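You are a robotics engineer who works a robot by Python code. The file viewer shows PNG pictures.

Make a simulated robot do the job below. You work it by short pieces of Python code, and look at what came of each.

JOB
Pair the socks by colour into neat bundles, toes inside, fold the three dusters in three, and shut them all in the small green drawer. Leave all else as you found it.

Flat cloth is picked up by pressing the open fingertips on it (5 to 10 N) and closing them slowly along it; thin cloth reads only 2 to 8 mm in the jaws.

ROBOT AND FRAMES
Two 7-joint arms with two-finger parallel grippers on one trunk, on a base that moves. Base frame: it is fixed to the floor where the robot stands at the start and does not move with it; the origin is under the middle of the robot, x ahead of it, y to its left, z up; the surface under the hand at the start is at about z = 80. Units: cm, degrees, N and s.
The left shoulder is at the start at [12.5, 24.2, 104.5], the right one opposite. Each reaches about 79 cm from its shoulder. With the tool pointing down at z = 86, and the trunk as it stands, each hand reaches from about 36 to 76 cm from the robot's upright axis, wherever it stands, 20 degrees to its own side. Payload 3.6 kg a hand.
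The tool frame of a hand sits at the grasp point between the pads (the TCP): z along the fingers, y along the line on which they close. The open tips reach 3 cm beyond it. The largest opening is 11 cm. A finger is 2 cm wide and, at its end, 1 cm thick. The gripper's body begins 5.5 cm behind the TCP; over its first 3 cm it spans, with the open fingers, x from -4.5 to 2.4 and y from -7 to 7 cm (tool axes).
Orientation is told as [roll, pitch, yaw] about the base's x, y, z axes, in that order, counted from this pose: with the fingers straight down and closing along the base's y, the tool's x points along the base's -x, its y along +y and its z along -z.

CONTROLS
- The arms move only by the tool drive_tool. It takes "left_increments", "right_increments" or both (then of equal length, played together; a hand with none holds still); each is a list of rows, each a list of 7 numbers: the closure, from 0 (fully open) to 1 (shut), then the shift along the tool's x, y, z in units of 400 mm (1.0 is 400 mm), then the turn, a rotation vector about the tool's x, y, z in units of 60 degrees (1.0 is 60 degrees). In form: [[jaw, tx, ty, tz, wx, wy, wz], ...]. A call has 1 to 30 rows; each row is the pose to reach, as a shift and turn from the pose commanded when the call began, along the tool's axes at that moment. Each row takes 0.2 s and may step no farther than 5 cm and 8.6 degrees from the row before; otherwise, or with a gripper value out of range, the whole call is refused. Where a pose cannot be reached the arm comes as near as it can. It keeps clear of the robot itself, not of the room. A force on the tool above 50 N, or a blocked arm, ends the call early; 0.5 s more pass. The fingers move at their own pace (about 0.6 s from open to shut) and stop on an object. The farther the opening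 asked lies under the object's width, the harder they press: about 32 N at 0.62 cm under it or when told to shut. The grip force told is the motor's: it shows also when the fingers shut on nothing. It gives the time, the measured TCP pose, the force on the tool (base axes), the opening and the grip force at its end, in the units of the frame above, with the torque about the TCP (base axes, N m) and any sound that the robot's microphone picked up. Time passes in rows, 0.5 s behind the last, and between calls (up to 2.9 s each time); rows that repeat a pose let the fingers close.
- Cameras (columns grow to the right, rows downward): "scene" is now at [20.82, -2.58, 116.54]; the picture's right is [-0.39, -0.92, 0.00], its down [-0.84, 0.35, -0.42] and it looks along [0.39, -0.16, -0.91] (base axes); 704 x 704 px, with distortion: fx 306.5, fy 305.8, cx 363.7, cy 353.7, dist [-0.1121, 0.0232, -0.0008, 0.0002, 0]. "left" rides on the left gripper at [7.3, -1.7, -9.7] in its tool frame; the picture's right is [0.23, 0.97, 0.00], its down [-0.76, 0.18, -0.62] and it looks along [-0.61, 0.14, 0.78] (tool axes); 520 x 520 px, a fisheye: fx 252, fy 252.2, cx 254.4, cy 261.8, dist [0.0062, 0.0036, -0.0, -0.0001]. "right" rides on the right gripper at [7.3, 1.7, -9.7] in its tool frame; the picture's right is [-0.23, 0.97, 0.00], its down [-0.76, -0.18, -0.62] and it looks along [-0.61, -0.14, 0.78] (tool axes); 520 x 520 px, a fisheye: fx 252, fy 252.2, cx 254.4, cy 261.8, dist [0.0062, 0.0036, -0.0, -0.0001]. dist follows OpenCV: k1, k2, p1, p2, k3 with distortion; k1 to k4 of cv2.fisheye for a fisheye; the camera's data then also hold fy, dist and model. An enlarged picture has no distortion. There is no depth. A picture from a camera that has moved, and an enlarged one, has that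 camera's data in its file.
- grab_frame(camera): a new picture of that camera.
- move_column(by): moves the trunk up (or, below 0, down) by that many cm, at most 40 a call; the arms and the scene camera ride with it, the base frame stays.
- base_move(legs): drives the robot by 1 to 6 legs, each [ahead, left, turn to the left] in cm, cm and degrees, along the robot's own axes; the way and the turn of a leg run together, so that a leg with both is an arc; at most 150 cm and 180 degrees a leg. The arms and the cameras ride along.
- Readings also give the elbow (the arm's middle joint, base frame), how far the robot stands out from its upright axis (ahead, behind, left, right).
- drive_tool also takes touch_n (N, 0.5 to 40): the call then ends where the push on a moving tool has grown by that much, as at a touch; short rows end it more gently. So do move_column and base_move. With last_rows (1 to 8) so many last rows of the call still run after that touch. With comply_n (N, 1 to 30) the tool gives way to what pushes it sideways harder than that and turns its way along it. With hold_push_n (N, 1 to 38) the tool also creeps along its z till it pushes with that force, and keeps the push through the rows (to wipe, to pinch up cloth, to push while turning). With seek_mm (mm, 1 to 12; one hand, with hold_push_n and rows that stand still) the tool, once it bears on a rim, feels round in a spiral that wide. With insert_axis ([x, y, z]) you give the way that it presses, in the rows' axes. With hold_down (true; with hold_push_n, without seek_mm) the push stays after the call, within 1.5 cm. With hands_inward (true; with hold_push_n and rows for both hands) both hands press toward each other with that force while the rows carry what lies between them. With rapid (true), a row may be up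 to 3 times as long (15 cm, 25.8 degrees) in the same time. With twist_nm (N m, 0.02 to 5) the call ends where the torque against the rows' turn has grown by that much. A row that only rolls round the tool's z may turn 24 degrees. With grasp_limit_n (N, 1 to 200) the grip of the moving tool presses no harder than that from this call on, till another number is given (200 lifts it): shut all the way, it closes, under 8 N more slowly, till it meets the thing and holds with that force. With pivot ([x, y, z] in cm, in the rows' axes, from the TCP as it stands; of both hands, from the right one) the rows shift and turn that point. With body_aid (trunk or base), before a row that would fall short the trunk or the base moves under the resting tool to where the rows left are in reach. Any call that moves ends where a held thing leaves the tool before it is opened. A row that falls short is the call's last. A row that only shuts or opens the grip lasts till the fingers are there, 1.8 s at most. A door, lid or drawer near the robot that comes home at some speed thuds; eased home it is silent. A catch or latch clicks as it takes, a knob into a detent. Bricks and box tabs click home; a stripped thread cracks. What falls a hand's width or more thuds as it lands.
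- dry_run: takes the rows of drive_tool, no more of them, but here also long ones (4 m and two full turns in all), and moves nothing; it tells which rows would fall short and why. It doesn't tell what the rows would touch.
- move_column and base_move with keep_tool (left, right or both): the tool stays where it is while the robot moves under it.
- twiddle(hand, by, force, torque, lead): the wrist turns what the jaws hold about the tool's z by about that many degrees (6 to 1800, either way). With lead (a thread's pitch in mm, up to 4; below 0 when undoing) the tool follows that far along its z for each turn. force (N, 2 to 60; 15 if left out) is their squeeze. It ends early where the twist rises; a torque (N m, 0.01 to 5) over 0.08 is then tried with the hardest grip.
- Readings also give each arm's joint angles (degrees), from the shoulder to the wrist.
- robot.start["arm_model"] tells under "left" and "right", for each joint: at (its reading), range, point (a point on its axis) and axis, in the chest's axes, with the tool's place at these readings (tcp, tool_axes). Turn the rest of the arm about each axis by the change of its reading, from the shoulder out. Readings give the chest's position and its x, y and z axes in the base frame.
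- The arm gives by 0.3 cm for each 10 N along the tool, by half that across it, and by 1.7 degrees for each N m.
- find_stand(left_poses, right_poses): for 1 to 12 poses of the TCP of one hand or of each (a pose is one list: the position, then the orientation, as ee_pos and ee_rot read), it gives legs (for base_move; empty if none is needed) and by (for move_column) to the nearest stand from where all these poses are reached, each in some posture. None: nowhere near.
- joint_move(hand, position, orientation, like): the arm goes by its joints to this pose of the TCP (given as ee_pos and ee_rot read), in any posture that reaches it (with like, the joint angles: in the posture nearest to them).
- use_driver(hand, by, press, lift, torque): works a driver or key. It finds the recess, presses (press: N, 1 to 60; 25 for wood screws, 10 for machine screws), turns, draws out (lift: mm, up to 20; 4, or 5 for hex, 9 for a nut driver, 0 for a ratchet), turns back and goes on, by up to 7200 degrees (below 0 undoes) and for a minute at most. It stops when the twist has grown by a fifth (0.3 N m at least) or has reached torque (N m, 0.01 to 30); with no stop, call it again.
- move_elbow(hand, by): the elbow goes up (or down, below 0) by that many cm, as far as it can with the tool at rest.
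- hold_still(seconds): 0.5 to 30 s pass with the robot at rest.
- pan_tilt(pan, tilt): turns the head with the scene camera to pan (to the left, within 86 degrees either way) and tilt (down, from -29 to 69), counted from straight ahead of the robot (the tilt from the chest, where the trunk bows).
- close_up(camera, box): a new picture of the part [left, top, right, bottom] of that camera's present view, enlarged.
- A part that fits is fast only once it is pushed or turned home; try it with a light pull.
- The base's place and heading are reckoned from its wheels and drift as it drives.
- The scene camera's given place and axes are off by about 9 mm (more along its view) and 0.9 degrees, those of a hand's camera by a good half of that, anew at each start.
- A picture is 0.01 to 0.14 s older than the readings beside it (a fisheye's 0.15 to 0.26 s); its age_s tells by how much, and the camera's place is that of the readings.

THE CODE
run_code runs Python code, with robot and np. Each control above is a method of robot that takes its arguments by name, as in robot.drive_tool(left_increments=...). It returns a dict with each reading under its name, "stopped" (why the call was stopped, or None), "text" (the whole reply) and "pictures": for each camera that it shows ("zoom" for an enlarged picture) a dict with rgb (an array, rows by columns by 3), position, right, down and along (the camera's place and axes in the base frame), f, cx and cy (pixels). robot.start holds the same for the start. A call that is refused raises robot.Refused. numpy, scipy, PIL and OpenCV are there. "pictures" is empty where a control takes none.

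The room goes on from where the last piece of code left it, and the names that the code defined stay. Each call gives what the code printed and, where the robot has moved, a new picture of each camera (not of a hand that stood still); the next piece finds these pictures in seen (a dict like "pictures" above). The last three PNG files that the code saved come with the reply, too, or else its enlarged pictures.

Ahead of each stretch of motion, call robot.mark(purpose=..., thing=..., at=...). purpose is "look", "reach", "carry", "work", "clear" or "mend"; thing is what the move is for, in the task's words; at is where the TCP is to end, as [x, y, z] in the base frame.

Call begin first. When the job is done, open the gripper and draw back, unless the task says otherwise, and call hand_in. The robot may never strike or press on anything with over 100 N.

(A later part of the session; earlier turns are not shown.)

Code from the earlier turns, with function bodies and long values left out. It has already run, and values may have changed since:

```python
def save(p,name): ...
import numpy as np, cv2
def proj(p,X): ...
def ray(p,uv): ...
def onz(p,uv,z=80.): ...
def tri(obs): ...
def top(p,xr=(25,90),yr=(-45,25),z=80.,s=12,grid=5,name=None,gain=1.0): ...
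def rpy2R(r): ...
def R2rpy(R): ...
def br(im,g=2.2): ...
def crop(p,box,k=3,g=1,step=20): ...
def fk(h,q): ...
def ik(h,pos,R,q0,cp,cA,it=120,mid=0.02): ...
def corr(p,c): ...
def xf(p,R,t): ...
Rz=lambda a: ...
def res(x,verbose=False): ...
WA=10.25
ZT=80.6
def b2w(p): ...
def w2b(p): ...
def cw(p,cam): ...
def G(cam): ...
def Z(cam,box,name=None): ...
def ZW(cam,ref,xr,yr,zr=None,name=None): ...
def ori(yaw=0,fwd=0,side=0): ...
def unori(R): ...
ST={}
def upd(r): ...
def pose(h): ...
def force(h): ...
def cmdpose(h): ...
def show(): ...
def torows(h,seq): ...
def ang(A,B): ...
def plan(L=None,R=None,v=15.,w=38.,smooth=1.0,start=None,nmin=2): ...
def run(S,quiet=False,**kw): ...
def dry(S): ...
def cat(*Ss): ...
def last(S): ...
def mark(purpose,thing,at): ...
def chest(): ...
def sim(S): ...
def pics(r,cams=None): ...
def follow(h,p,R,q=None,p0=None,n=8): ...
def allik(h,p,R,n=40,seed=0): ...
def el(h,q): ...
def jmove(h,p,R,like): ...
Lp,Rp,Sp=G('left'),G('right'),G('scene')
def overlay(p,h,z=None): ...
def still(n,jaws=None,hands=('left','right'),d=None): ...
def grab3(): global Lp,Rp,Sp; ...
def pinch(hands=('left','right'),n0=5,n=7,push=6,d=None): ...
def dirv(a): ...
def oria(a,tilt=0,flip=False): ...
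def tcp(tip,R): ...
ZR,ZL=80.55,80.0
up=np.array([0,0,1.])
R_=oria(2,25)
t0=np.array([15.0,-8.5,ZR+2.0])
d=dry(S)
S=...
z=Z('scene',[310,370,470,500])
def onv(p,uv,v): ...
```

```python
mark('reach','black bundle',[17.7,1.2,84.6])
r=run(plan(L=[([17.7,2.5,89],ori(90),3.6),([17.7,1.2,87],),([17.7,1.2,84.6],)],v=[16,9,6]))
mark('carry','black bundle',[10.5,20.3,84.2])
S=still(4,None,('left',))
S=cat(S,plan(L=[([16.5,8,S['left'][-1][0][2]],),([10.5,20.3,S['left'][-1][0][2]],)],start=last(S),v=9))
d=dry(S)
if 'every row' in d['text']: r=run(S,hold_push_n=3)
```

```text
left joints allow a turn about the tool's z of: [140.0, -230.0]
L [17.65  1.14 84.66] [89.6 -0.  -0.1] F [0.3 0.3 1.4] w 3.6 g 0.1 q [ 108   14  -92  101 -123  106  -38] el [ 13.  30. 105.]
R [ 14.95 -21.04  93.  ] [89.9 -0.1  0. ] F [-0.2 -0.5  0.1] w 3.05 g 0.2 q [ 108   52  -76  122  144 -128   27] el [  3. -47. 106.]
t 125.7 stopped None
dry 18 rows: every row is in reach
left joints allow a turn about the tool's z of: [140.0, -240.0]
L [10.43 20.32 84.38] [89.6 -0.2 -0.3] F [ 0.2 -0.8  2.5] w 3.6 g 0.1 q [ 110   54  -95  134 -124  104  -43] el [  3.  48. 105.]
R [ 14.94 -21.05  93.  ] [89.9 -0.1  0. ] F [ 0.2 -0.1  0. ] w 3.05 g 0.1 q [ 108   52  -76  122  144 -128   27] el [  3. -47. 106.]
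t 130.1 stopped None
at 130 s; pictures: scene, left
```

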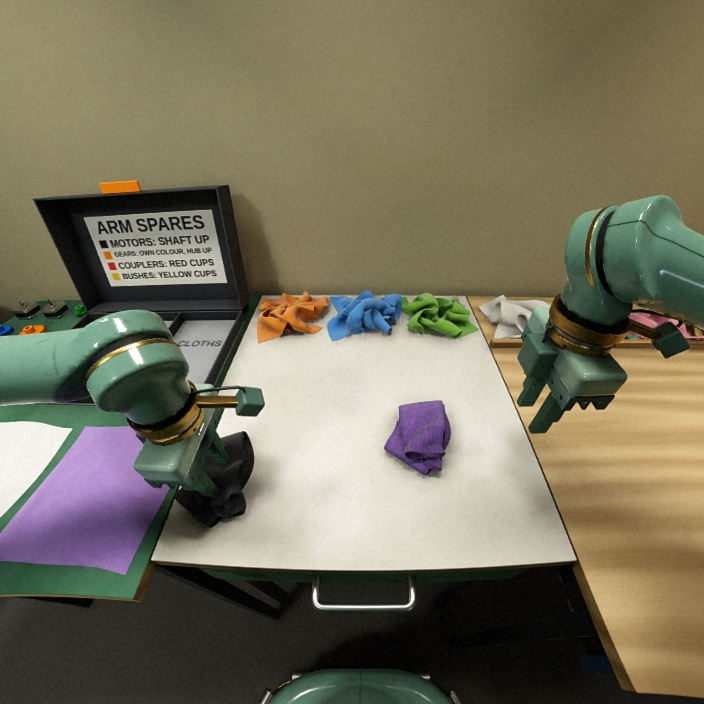

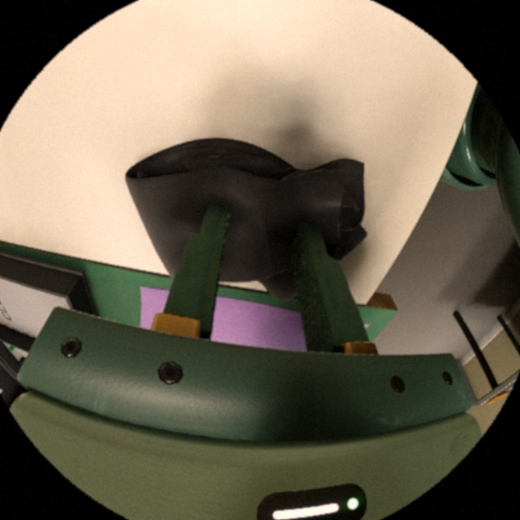

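```python
mark('reach','purple bundle',[17.8,-8.6,85.1])
r=run(plan(L=[([10.5,20.3,90],),([18,20,94],ori(75)),([24,20,94],ori(65))],R=[([17.8,-10,89.5],ori(90),3.6),([17.8,-8.6,87.5],),([17.8,-8.6,85.1],)],v=[14,14,12]),quiet=True)
mark('carry','purple bundle',[10.5,-20.5,85])
S=still(3,None,('right',))
S=cat(S,plan(R=[([10.5,-20.5,S['right'][-1][0][2]],)],start=last(S),v=9))
d=dry(S)
if 'every row' in d['text']:
    r=run(S,hold_push_n=3)
    mark('clear','purple bundle',[20,-22,94])
    r=run(plan(R=[([10.5,-20.5,90],),([20,-23,94],)],v=[10,15]))
    grab3();top(Sp,(-3,60),(-28,28),ZT+.5,14,gain=1.3,name='a.png')
```

```text
left joints allow a turn about the tool's z of: [80.0, -290.0] | right joints allow a turn about the tool's z of: [190.0, -230.0]
dry 13 rows: every row is in reach
right joints allow a turn about the tool's z of: [160.0, -230.0]
L [23.95 20.04 93.97] [65.5 -0.   0.2] F [0.3 0.  0.1] w 3.6 g 0.0 q [ 124   41  -97  100 -114  112  -93] el [  6.  43. 112.]
R [ 10.56 -20.52  85.01] [89.8  0.4  0.1] F [0.5 0.6 2.4] w 3.55 g 0.2 q [  95   56  -77  134  127 -119   28] el [  1. -48. 101.]
t 136.2 stopped None
right joints allow a turn about the tool's z of: [190.0, -210.0]
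L [23.96 20.02 93.97] [65.5  0.   0.3] F [ 0.4 -0.1  0. ] w 3.6 g 0.1 q [ 124   41  -97  100 -114  112  -93] el [  6.  43. 112.]
R [ 20.06 -23.    93.92] [89.9  0.3  0.1] F [ 0.2 -0.2  0.1] w 3.55 g 0.1 q [ 109   51  -76  110  143 -130   17] el [  4. -46. 106.]
t 138.4 stopped None
at 138 s; pictures: scene, right, left, a.png
```

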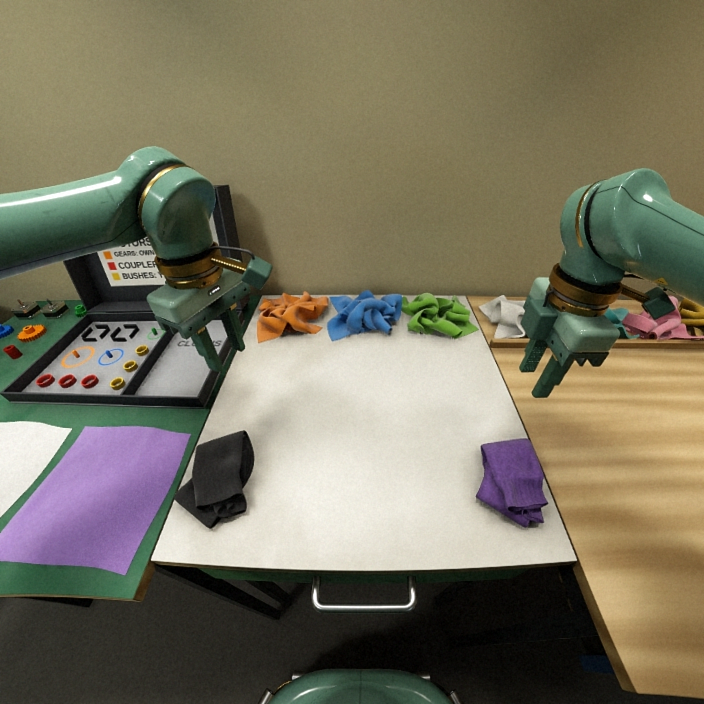

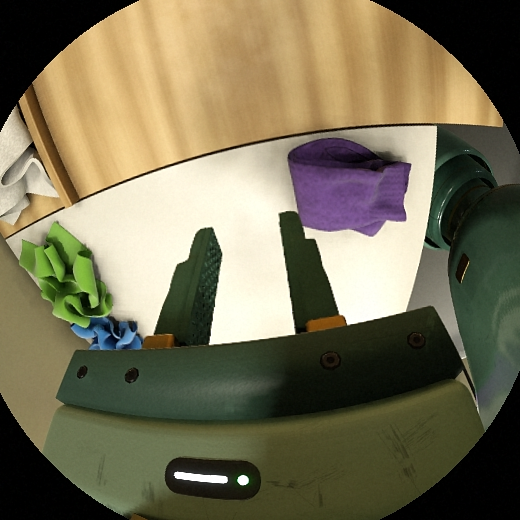

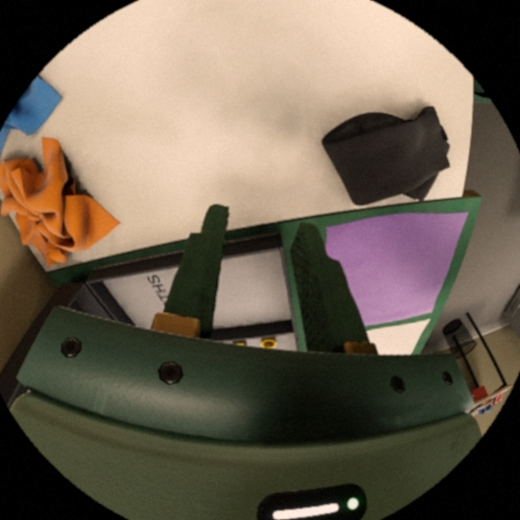

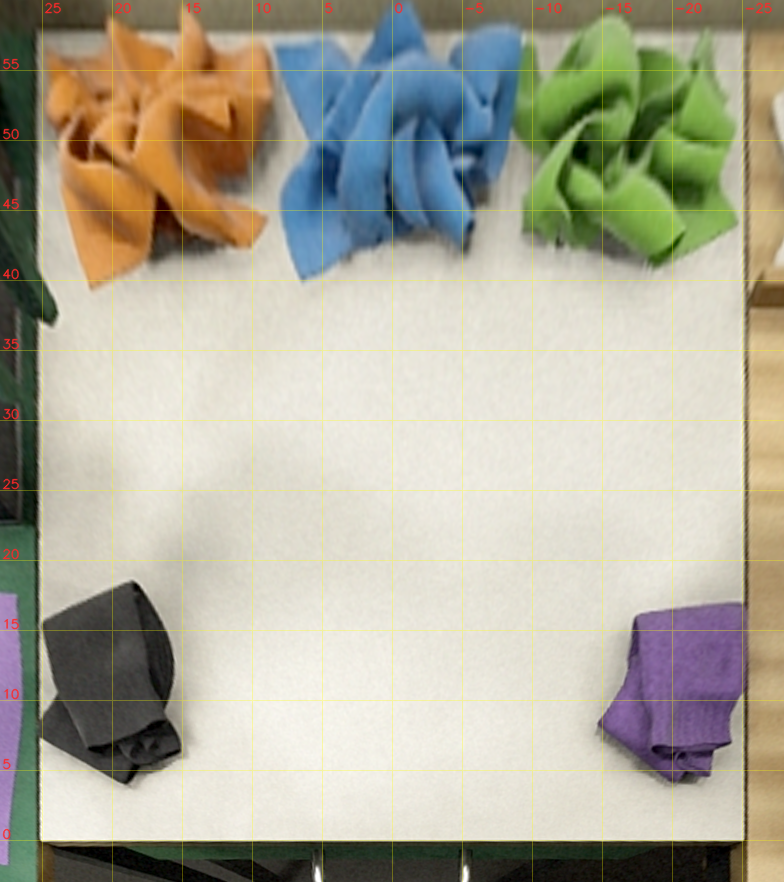

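```python
for h,p,R_ in [('left',[41.3,5.9,82.9],oria(-24,0)),('left',[41.3,5.9,82.9],oria(-24,3)),('left',[41,21,82.9],oria(-15,0)),('right',[45,-23,83.5],oria(60,0)),('right',[43,-5,83.5],oria(20,0)),
   ('left',[2,13,93],oria(0,0)),('left',[4,13,93],oria(0,0)),('right',[4,-13,93],oria(0,0)),('left',[9,13,84],oria(0,20)),('left',[4,13,84],oria(0,20)),('right',[4,-13,84],oria(0,20)),('left',[25,13,118],oria(0,0)),('right',[25,-13,118],oria(0,0)),('right',[25,-13,116],oria(0,30))]:
    S=plan(**{h[0].upper():[(p,R_)]});print(h,p,unori(R_).round(0),end=' ');dry(S)
```

```text
left [41.3, 5.9, 82.9] [66. -0. -0.] dry 11 rows: left hand would fall short: row 10, 11 (row 10: the arm is stretched; short by 1.5 cm and 0.0 degrees; the last pose is in reach with the trunk moved by -5.0 cm; with body_aid the robot looks for a place from which the rows are in reach)
left [41.3, 5.9, 82.9] [66.  3. -1.] dry 11 rows: left hand would fall short: row 10, 11 (row 10: the arm is stretched; short by 0.4 cm and 0.0 degrees; the last pose is in reach with the trunk moved by -5.0 cm; with body_aid the robot looks for a place from which the rows are in reach)
left [41, 21, 82.9] [75. -0. -0.] dry 9 rows: every row is in reach
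right [45, -23, 83.5] [150.  -0.  -0.] dry 12 rows: right hand would fall short: row 10, 11, 12 (row 10: the arm is stretched; short by 0.5 cm and 1.0 degrees; the last pose is in reach with the trunk moved by -10.0 cm; with body_aid the robot looks for a place from which the rows are in reach)
right [43, -5, 83.5] [110.  -0.  -0.] dry 13 rows: right hand would fall short: row 11, 12, 13 (row 11: the arm is stretched; short by 1.4 cm and 1.0 degrees; the last pose is in reach with the trunk moved by -10.0 cm; with body_aid the robot looks for a place from which the rows are in reach)
left [2, 13, 93] [90. -0. -0.] dry 10 rows: every row is in reach
left [4, 13, 93] [90. -0. -0.] dry 10 rows: every row is in reach
right [4, -13, 93] [90. -0. -0.] dry 9 rows: every row is in reach
left [9, 13, 84] [90. 20. -0.] dry 9 rows: left hand would fall short: row 9 (row 9: joint 4 at its end (1 is at the shoulder); short by 0.6 cm and 1.0 degrees; the last pose is in reach with the trunk moved by 5.0 cm; with body_aid the robot looks for a place from which the rows are in reach)
left [4, 13, 84] [90. 20. -0.] dry 10 rows: left hand would fall short: row 8, 9, 10 (row 8: joint 4 at its end (1 is at the shoulder); short by 3.0 cm and 4.0 degrees; the last pose is in reach with the trunk moved by 10.0 cm; with body_aid the robot looks for a place from which the rows are in reach)
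right [4, -13, 84] [90. 20. -0.] dry 10 rows: right hand would fall short: row 7, 8, 9, 10 (row 7: joint 4 at its end (1 is at the shoulder); short by 1.9 cm and 2.0 degrees; the last pose is in reach with the trunk moved by 10.0 cm; with body_aid the robot looks for a place from which the rows are in reach)
left [25, 13, 118] [90. -0. -0.] dry 11 rows: every row is in reach
right [25, -13, 118] [90. -0. -0.] dry 11 rows: right hand would fall short: row 7, 8, 9, 10, 11 (row 7: joint 5 at its end (1 is at the shoulder); short by 1.9 cm and 0.0 degrees; another posture of the arm reaches the last pose; with body_aid the robot looks for a place from which the rows are in reach)
right [25, -13, 116] [90. 30. -0.] dry 11 rows: every row is in reach
at 138 s; pictures: scene
```

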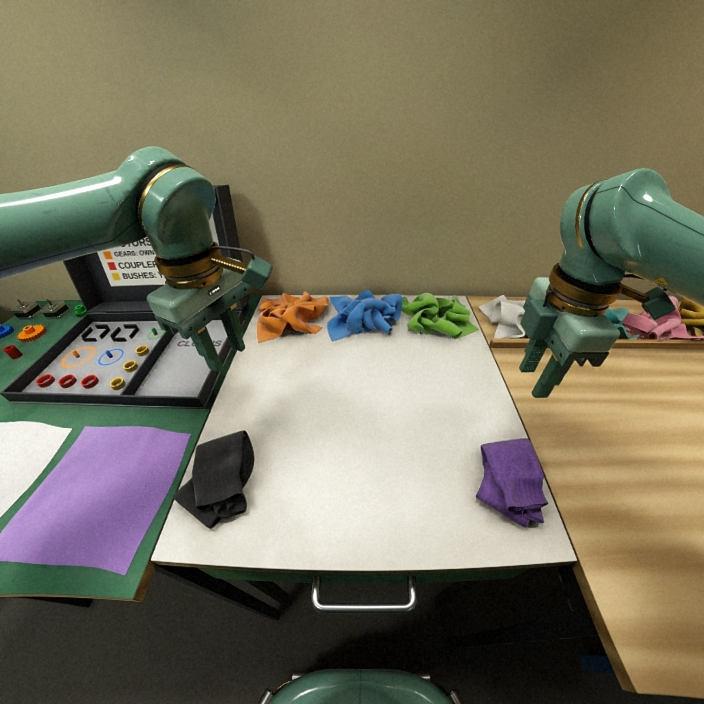

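```python
p=np.array([39.7,21.7,85.3])+1.6*dirv(-24)
mark('reach','orange duster, corner',p)
r=run(plan(L=[(p+[-1,0,3],oria(-24,0),2.4),(p,)],v=[15,8]));grab3()
def ovz(h,box,z,name=None,g=1.2):
    zp=Z(h,box);im=br(overlay(zp,h,z),g)
    if name: save(im,name)
    return zp,im
zp,im=ovz('left',[170,120,370,320],ZL,'a.png')
top(Lp,(32,58),(4,30),ZL,25,name='b.png');
```

```text
left joints allow a turn about the tool's z of: [40.0, -300.0]
L [41.14 20.97 85.24] [65.9  0.3 -0.3] F [0.1 0.2 0.2] w 2.3 g 0.0 q [ 110   12 -103   33 -110  104 -126] el [ 13.  28. 106.]
R [ 20.01 -23.01  93.93] [89.9  0.3  0.1] F [ 0.2 -0.   0.1] w 3.55 g 0.1 q [ 109   51  -76  111  143 -130   18] el [  4. -46. 106.]
t 141.0 stopped None
at 141 s; pictures: scene, left, a.png, b.png
```

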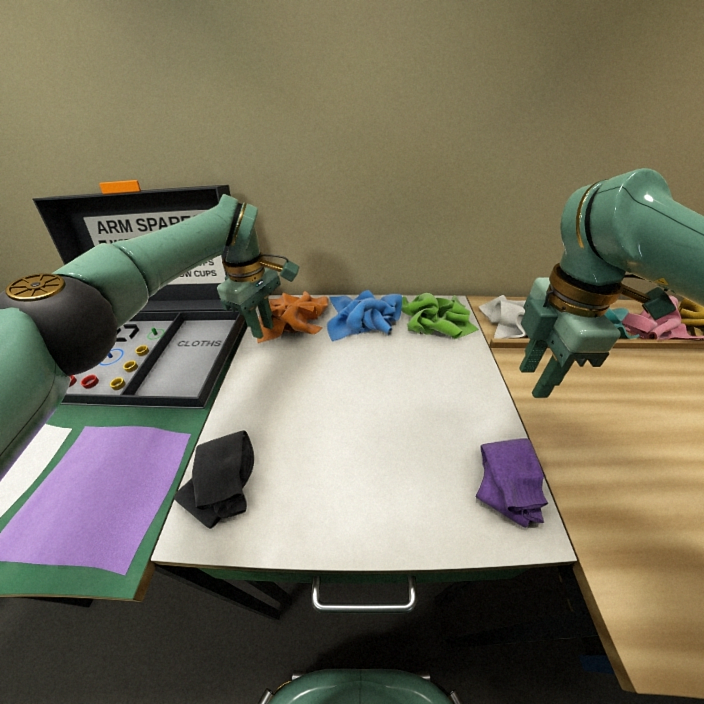

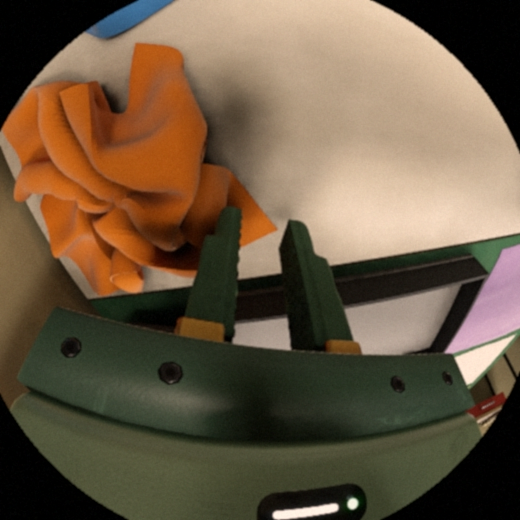

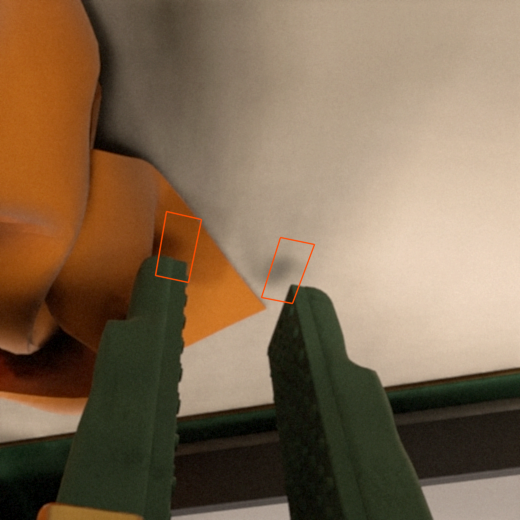

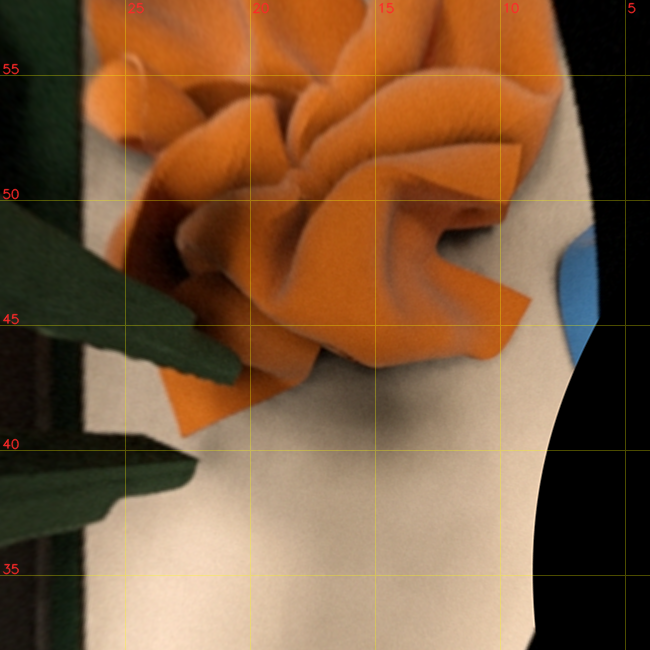

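```python
p=np.array([41.75,21.85,83.6])
S=plan(L=[(p+[0,0,.7],),(p,)],v=5);dry(S);r=run(S)
zp,im=ovz('left',[210,160,330,280],ZL+.2,'a.png')
```

```text
dry 5 rows: every row is in reach
left joints allow a turn about the tool's z of: [40.0, -300.0]
L [41.72 21.88 83.64] [65.9  0.3 -0.3] F [-0.1  0.   0.3] w 2.3 g 0.1 q [ 108   10 -103   26 -110  102 -130] el [ 13.  27. 104.]
R [ 20.01 -23.    93.94] [89.9  0.3  0.1] F [ 0.3 -0.2  0. ] w 3.55 g 0.0 q [ 109   51  -76  111  143 -130   18] el [  4. -46. 106.]
t 142.3 stopped None
at 142 s; pictures: scene, left, a.png
```

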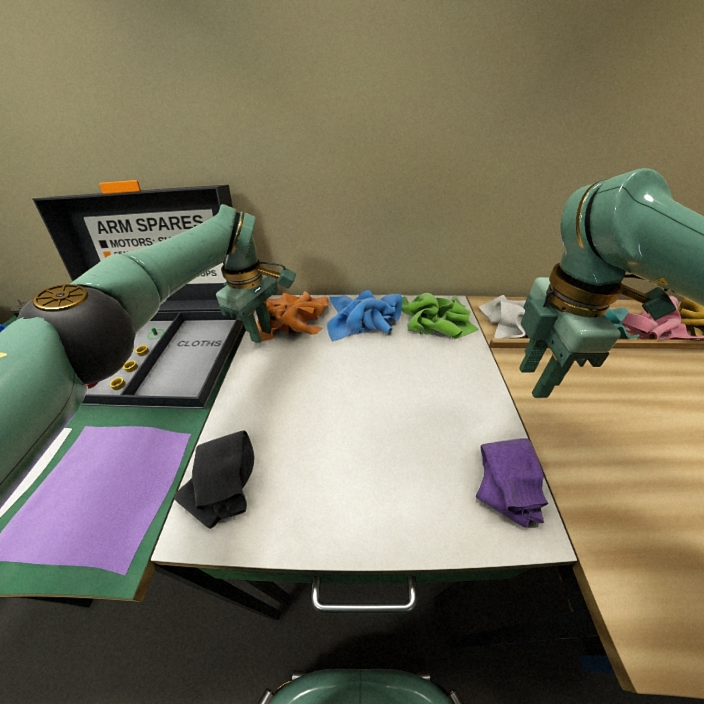

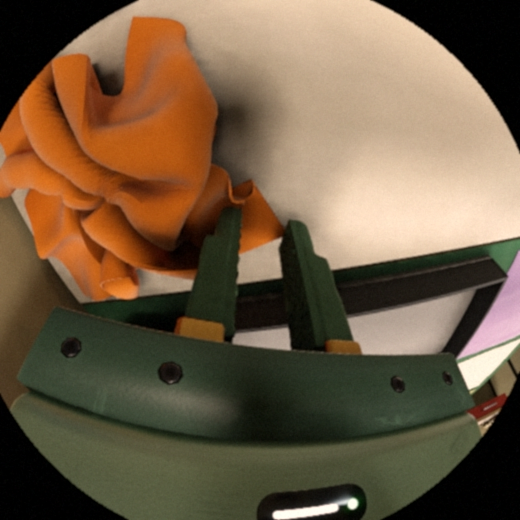

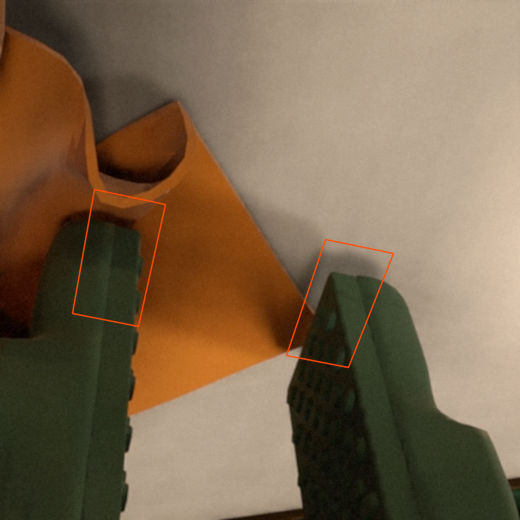

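```python
r=pinch(('left',),n0=5,n=5)
mark('carry','orange duster',[33,17,88])
r=run(plan(L=[([40,21.3,86],),([33,17,88],oria(-10,0))],v=9))
z=Z('left',[100,40,380,320],'a.png');z=Z('scene',[230,260,370,400],'b.png')
```

```text
left joints allow a turn about the tool's z of: [40.0, -300.0]
L [41.82 21.86 83.09] [66.   0.1 -0.4] F [ 0.2 -0.6  5.8] w 0.0 g 25.6 q [ 107    8 -103   22 -110  103 -132] el [ 13.  26. 104.]
R [ 19.98 -23.04  93.94] [89.9  0.4  0.1] F [-0.1 -0.1  0.4] w 3.55 g 0.1 q [ 109   51  -76  111  143 -130   18] el [  4. -46. 106.]
t 145.7 stopped None
left joints allow a turn about the tool's z of: [80.0, -280.0]
L [32.99 17.01 87.86] [80.  -0.   0.5] F [0.  0.  0.1] w 0.0 g 25.1 q [ 116   26 -100   73 -114  105  -86] el [ 11.  36. 108.]
R [ 20.01 -23.01  93.93] [89.9  0.3  0.1] F [ 0.  -0.3  0.1] w 3.55 g 0.1 q [ 109   51  -76  111  143 -130   18] el [  4. -46. 106.]
t 147.8 stopped None
at 148 s; pictures: scene, left, a.png, b.png
```

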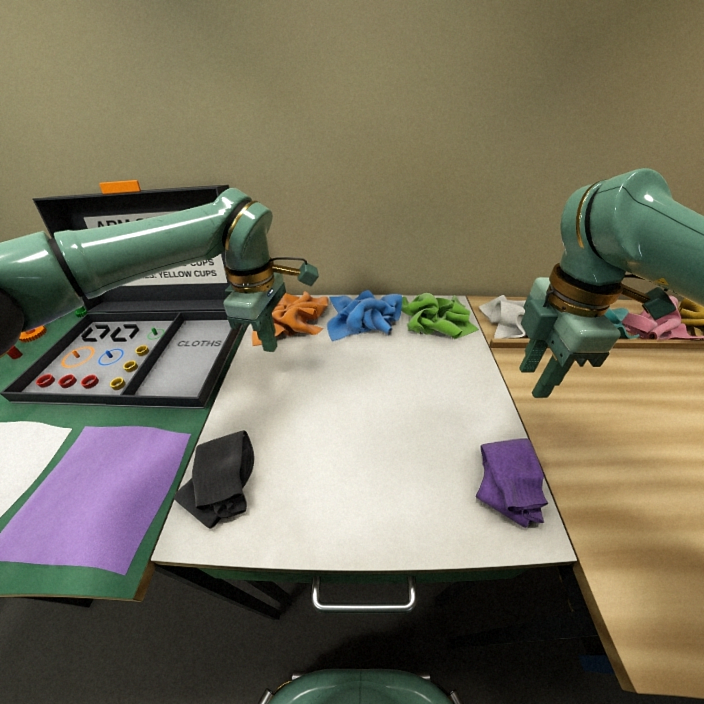

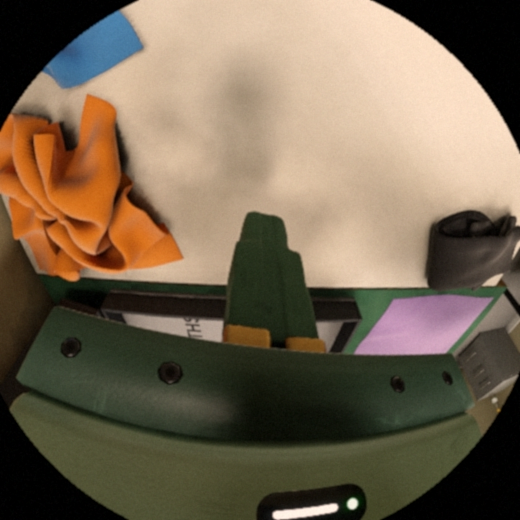

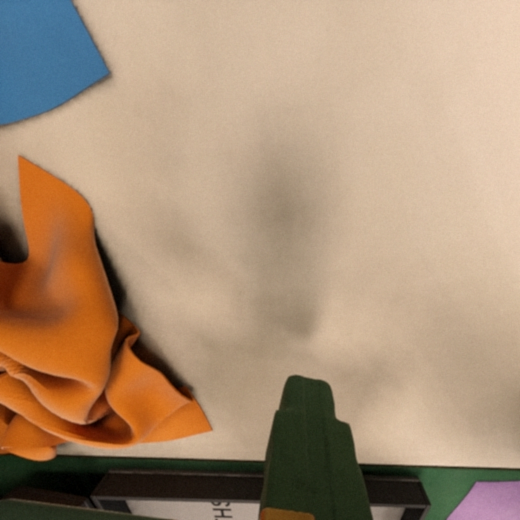

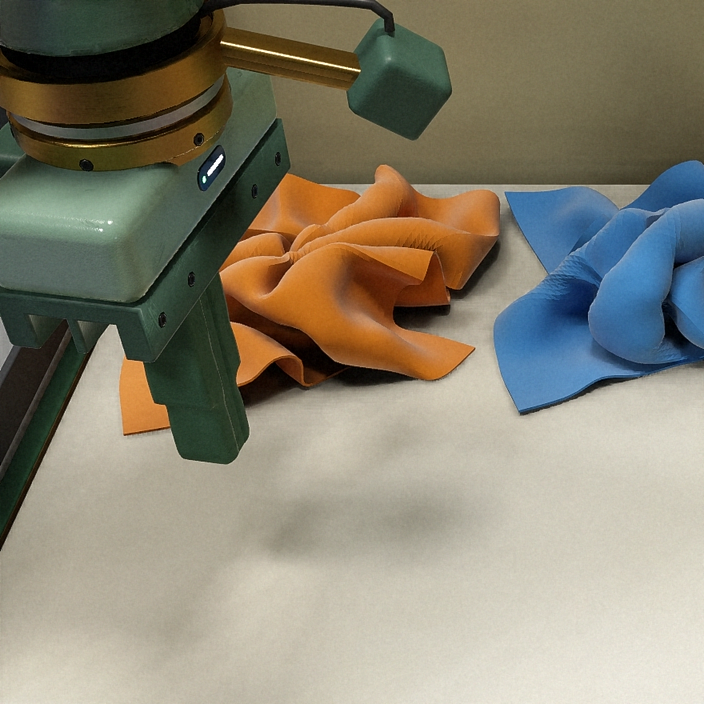

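```python
grab3();z=Z('left',[60,150,210,300],'a.png')
top(Lp,(34,52),(8,28),ZL+.3,36,grid=1,name='b.png');
print(onz(Lp,(183,259),ZL+.3))
```

```text
[39.56 23.42 80.3 ]
at 148 s; pictures: a.png, b.png
```

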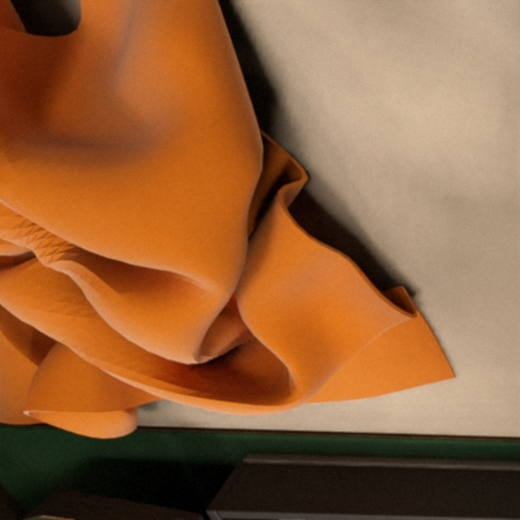

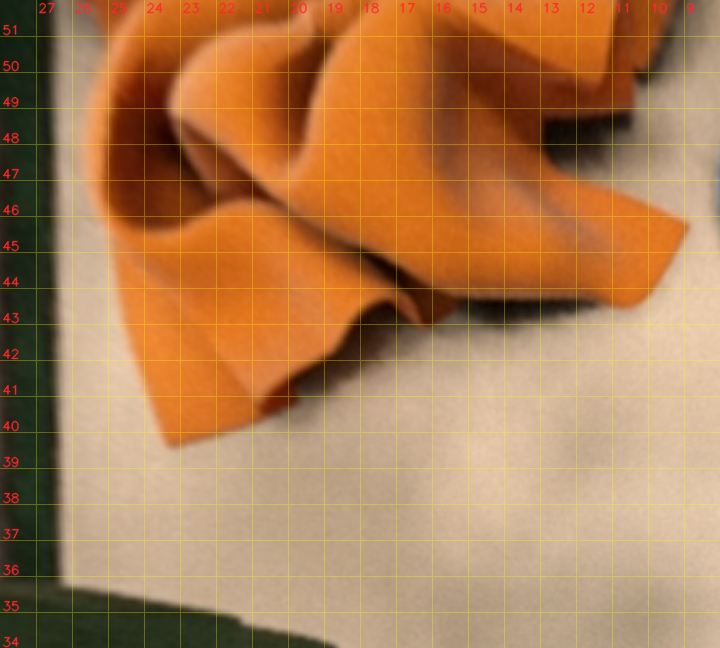

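```python
def tq(h):
    p,R=pose(h);t=R.T@(Rz(-WA)@np.array(ST[h+'_wrist_torque']));f=R.T@force(h);return t.round(3),f.round(1)
R_=oria(-29,5);t0=np.array([39.65,23.55,80.5])+1.75*dirv(-29)
mark('mend','orange duster, corner',t0+3*up)
r=run(plan(L=[tcp(t0+2.5*up,R_)+(2.6,),tcp(t0,R_)],v=[12,6]),quiet=True);print(tq('left'))
r=run(still(5,None,('left',)),hold_push_n=7);print(tq('left'))
zp,im=ovz('left',[210,160,330,280],ZL,'a.png')
```

```text
left joints allow a turn about the tool's z of: [50.0, -310.0]
(array([-0.  , -0.04,  0.  ]), array([ 0.4,  0.1, -0.4]))
left joints allow a turn about the tool's z of: [50.0, -300.0]
L [40.96 22.73 83.05] [60.9  4.3 -2.6] F [-1.4  0.8  7.4] w 2.5 g 0.7 q [ 108   20 -101   45 -110   94 -123] el [ 12.  33. 105.]
R [ 19.96 -23.02  93.93] [89.9  0.4  0.1] F [ 0.1 -0.6  0.1] w 3.55 g 0.0 q [ 109   51  -76  111  143 -130   18] el [  4. -46. 106.]
t 151.1 stopped None
(array([-0.19, -0.05,  0.  ]), array([ 0. ,  0.9, -7.5]))
at 151 s; pictures: scene, left, a.png
```

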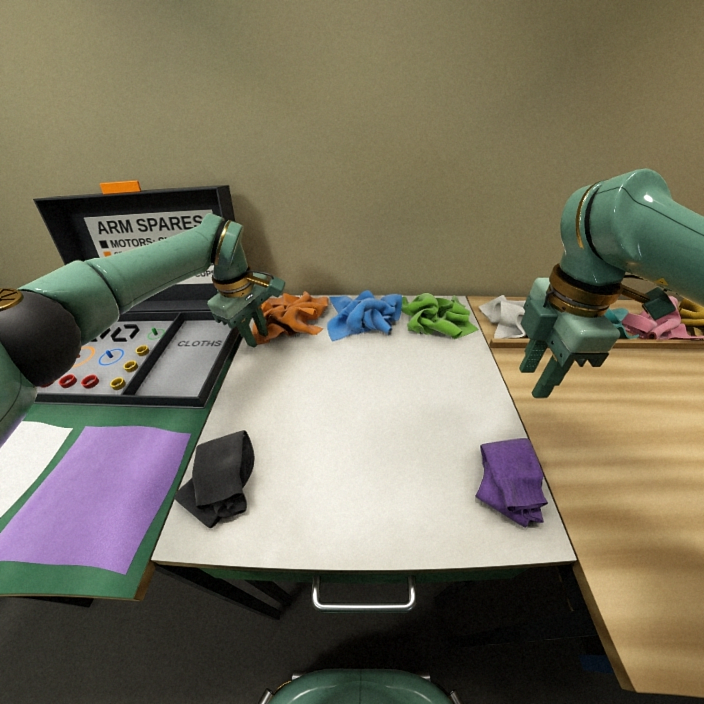

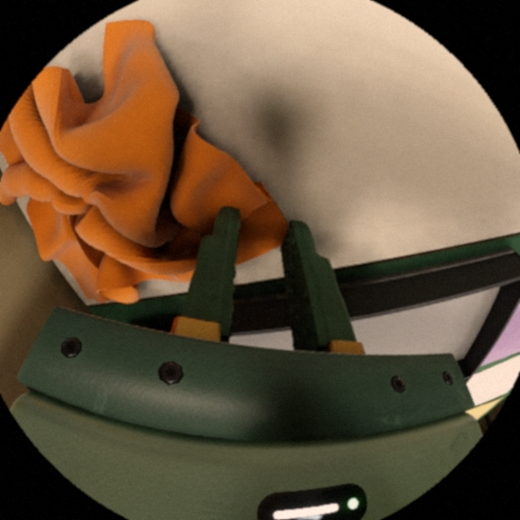

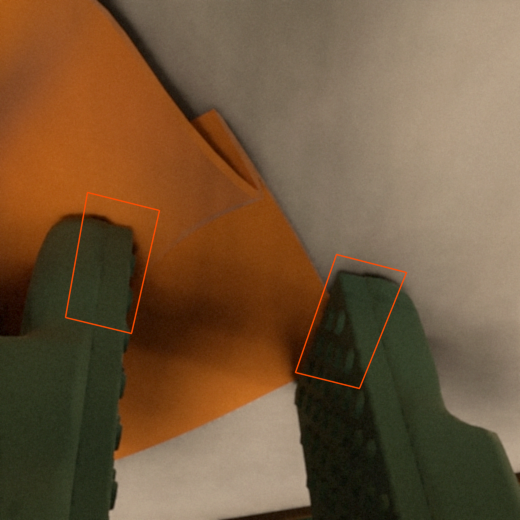

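```python
r=pinch(('left',),n0=1,n=6,push=7)
z=Z('left',[190,140,350,300],'a.png')
```

```text
left joints allow a turn about the tool's z of: [50.0, -300.0]
L [40.98 22.71 82.98] [60.7  4.8 -2.9] F [-0.8 -0.8  7.2] w 0.23 g 31.5 q [ 108   21 -100   46 -110   94 -123] el [ 12.  33. 105.]
R [ 19.96 -23.03  93.96] [89.9  0.4  0.1] F [-0.1 -0.6  0.1] w 3.55 g 0.0 q [ 109   51  -76  111  143 -130   18] el [  4. -46. 106.]
t 154.1 stopped None
at 154 s; pictures: scene, left, a.png
```

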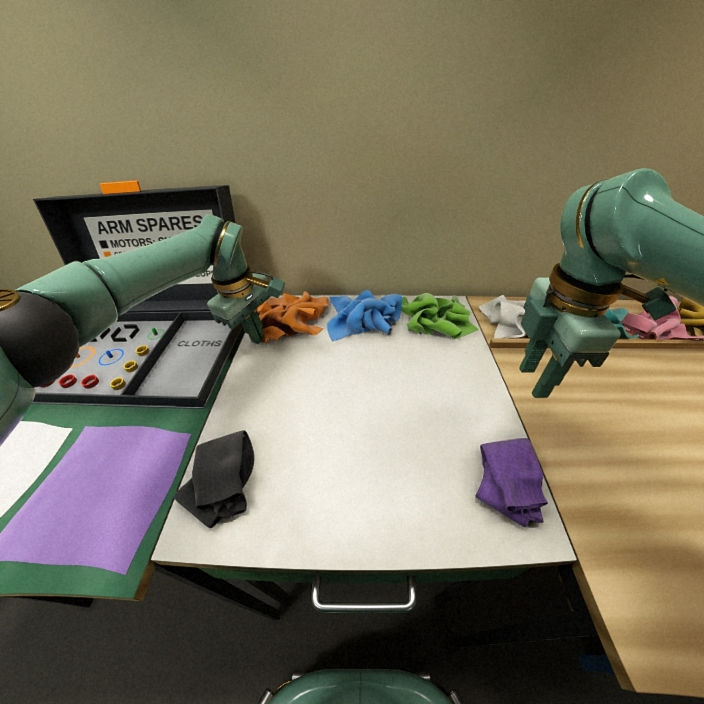

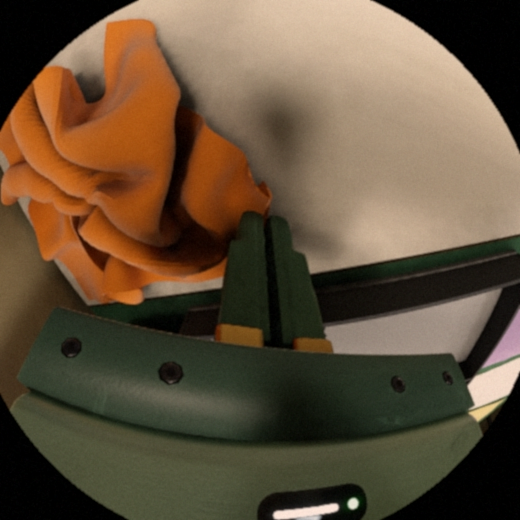

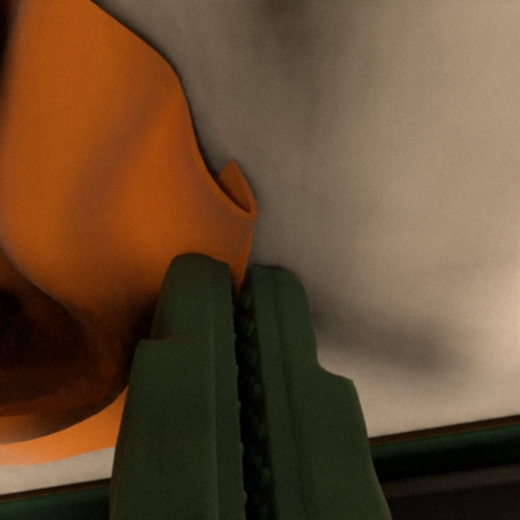

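```python
mark('carry','orange duster',[18,9,85])
r=run(plan(L=[([39.5,22.5,84.3],),([25,19,84.8],oria(0,5)),([18,9,85],oria(10,5))],v=[6,11,11]))
grab3();top(Sp,(10,58),(-15,28),ZT+.5,18,gain=1.1,name='a.png');
```

```text
left joints allow a turn about the tool's z of: [150.0, -220.0]
L [18.    9.02 84.94] [100.2   4.5   1.2] F [ 0.1 -0.   0.2] w 0.2 g 31.7 q [ 111   28  -95  113 -126  104  -28] el [ 11.  37. 106.]
R [ 20.01 -22.99  93.93] [89.9  0.3  0.1] F [-0.1 -0.2  0.3] w 3.55 g 0.1 q [ 109   51  -76  111  143 -130   18] el [  4. -46. 106.]
t 158.0 stopped None
at 158 s; pictures: scene, left, a.png
```

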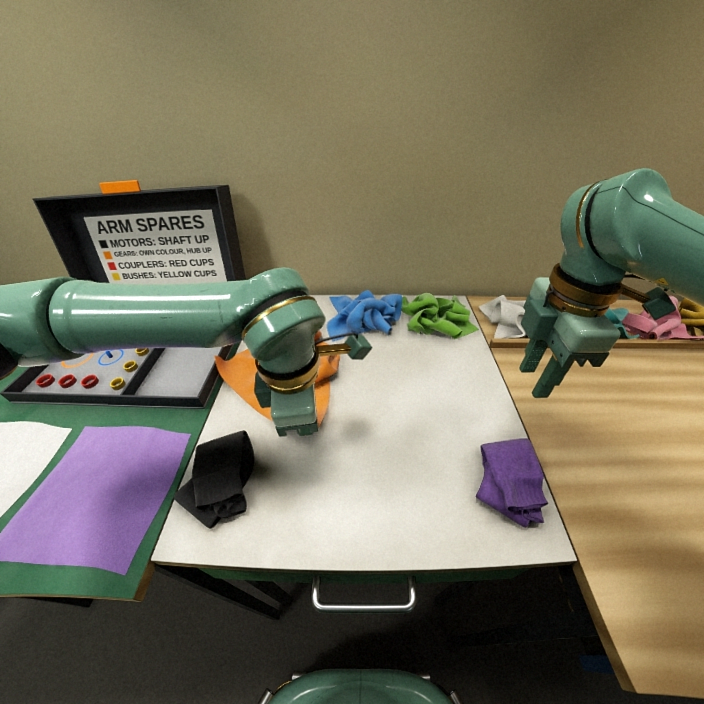

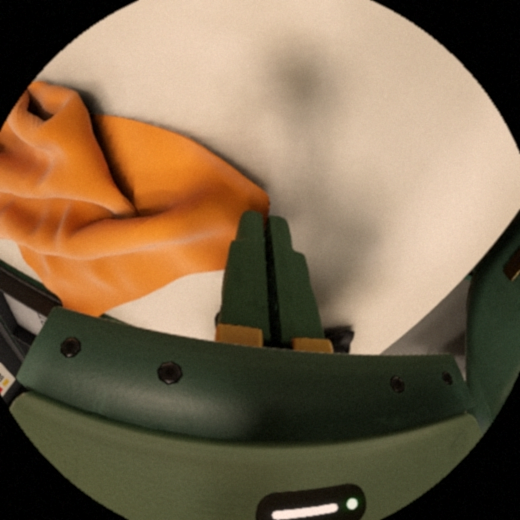

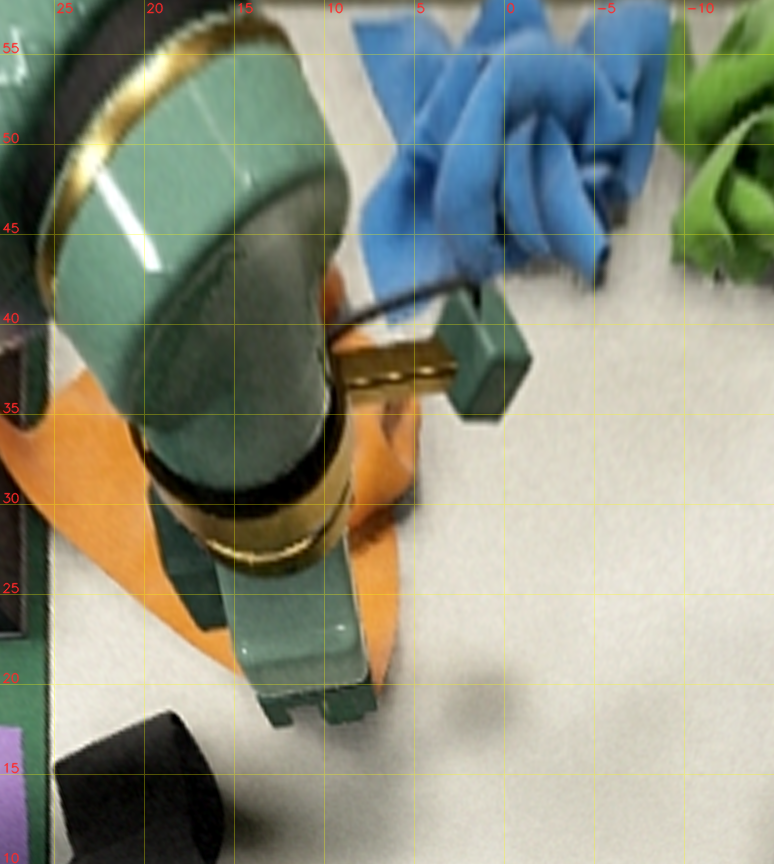

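```python
S=plan(L=[([13,-3,85.5],oria(20,3)),([9,0,85.3],oria(10,0)),([8.5,11,85],oria(-20,0))],v=11)
d=dry(S)
if 'every row' in d['text']:
    r=run(S)
    grab3();top(Sp,(0,48),(-20,28),ZT+.5,18,gain=1.1,name='a.png');
```

```text
dry 16 rows: every row is in reach
left joints allow a turn about the tool's z of: [130.0, -250.0]
L [ 8.47 10.95 85.06] [69.8  0.   0.1] F [-0.3 -0.3  0.4] w 0.2 g 32.1 q [ 112   34  -96  132 -121  102  -44] el [  9.  40. 107.]
R [ 20.01 -23.01  93.92] [89.9  0.3  0.1] F [ 0.  -0.4  0.3] w 3.55 g 0.1 q [ 109   51  -76  111  143 -130   18] el [  4. -46. 106.]
t 161.7 stopped None
at 162 s; pictures: scene, left, a.png
```

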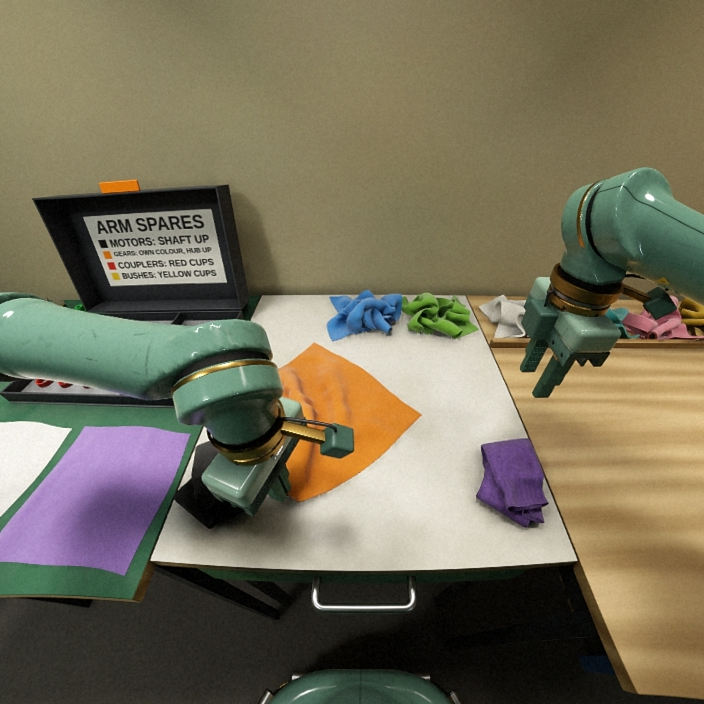

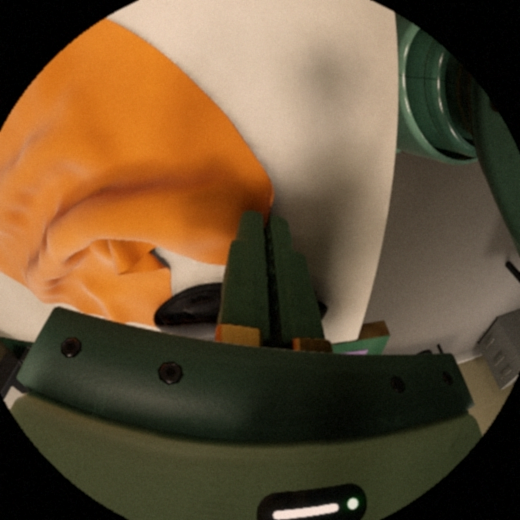

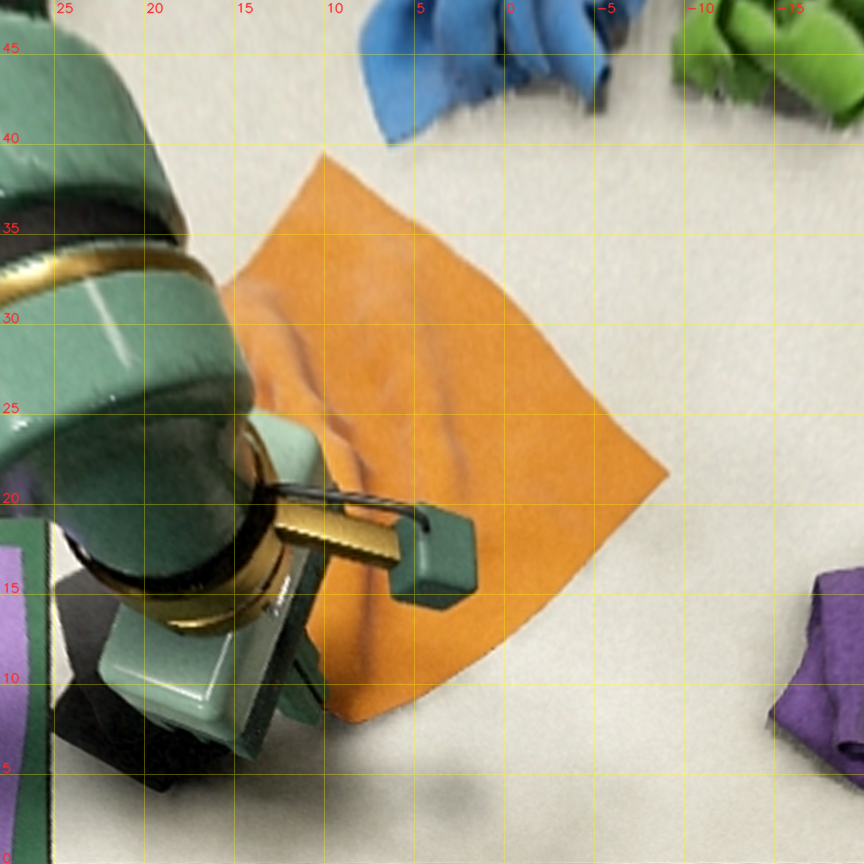

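```python
R_=oria(90,2);t0=np.array([21.6,-9.1,ZR+2.3])+1.9*dirv(90)
mark('reach','orange duster, second corner',t0+3*up)
S=plan(R=[tcp(t0+4*up+[0,-3,0],oria(70,2))+(2.6,),tcp(t0,R_)],v=[15,8],w=42)
d=dry(S)
if 'every row' in d['text']:
    r=run(S);zp,im=ovz('right',[150,120,350,320],ZR-.1,'a.png')
```

```text
dry 14 rows: every row is in reach
right joints allow a turn about the tool's z of: [290.0, -130.0]
L [ 8.52 10.95 85.01] [69.9 -0.1  0.1] F [-0.3 -0.4  0. ] w 0.2 g 31.6 q [ 112   34  -96  132 -121  102  -44] el [  9.  40. 107.]
R [21.61 -7.3  85.79] [-179.9   -0.     1.9] F [-0.3 -0.1  0.5] w 2.65 g 0.1 q [  87   22  -63  101  129 -141  -54] el [ 10. -33.  95.]
t 164.9 stopped None
at 165 s; pictures: scene, right, a.png
```

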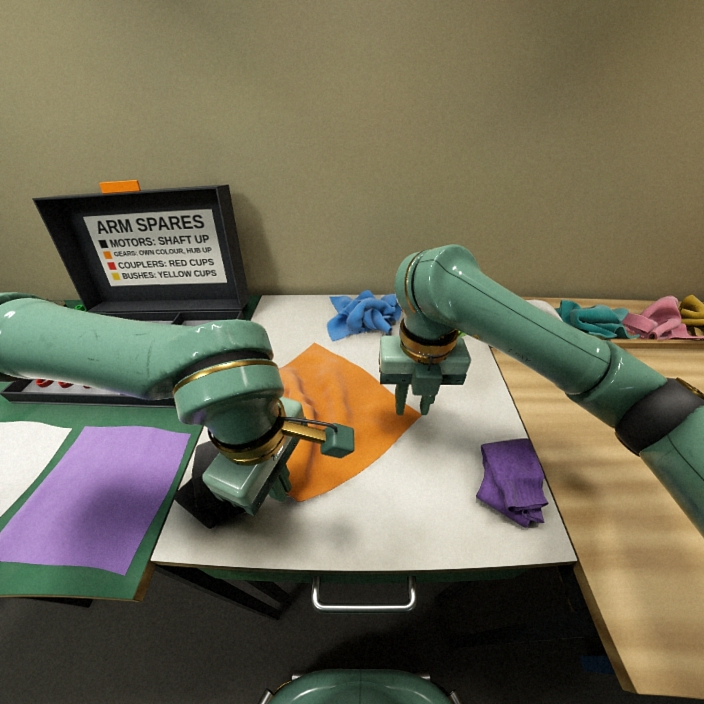

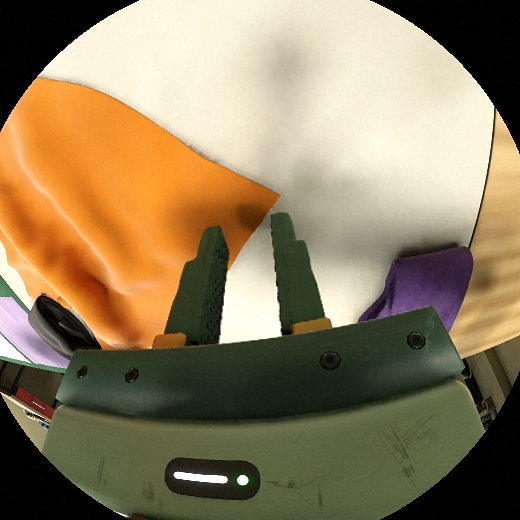

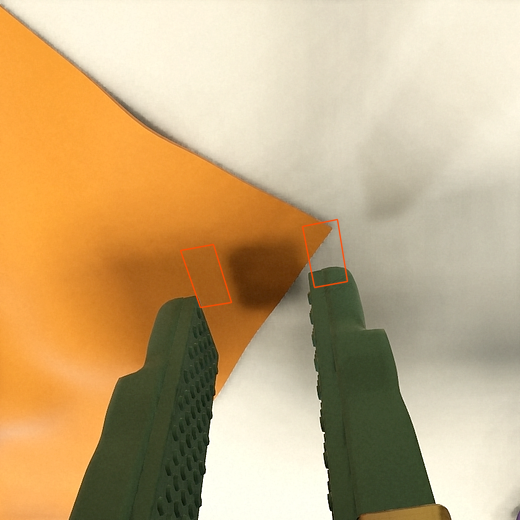

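```python
c=onz(zp,(331,227),ZR-.1);print(c)
t0=np.r_[c[:2],ZR+.4]+2.0*dirv(90)
r=run(plan(R=[tcp(t0+.8*up,R_),tcp(t0,R_)],v=5),quiet=True)
r=pinch(('right',),n0=4,n=6,push=7);print(tq('right'))
z=Z('right',[170,140,330,300],'a.png')
```

```text
[22.43 -9.31 80.45]
right joints allow a turn about the tool's z of: [280.0, -130.0]
right joints allow a turn about the tool's z of: [280.0, -130.0]
L [ 8.49 10.96 85.02] [69.9 -0.1  0.1] F [ 0.2 -0.3 -0.1] w 0.2 g 32.2 q [ 112   34  -96  132 -121  102  -44] el [  9.  40. 107.]
R [22.39 -7.32 83.46] [179.9   0.    1.9] F [ 0.7 -0.4  6.3] w 0.0 g 24.9 q [  83   21  -62   99  124 -140  -57] el [ 10. -32.  93.]
t 170.0 stopped None
(array([0.04, 0.07, 0.01]), array([ 0.7,  0.2, -6.3]))
at 170 s; pictures: scene, right, a.png
```

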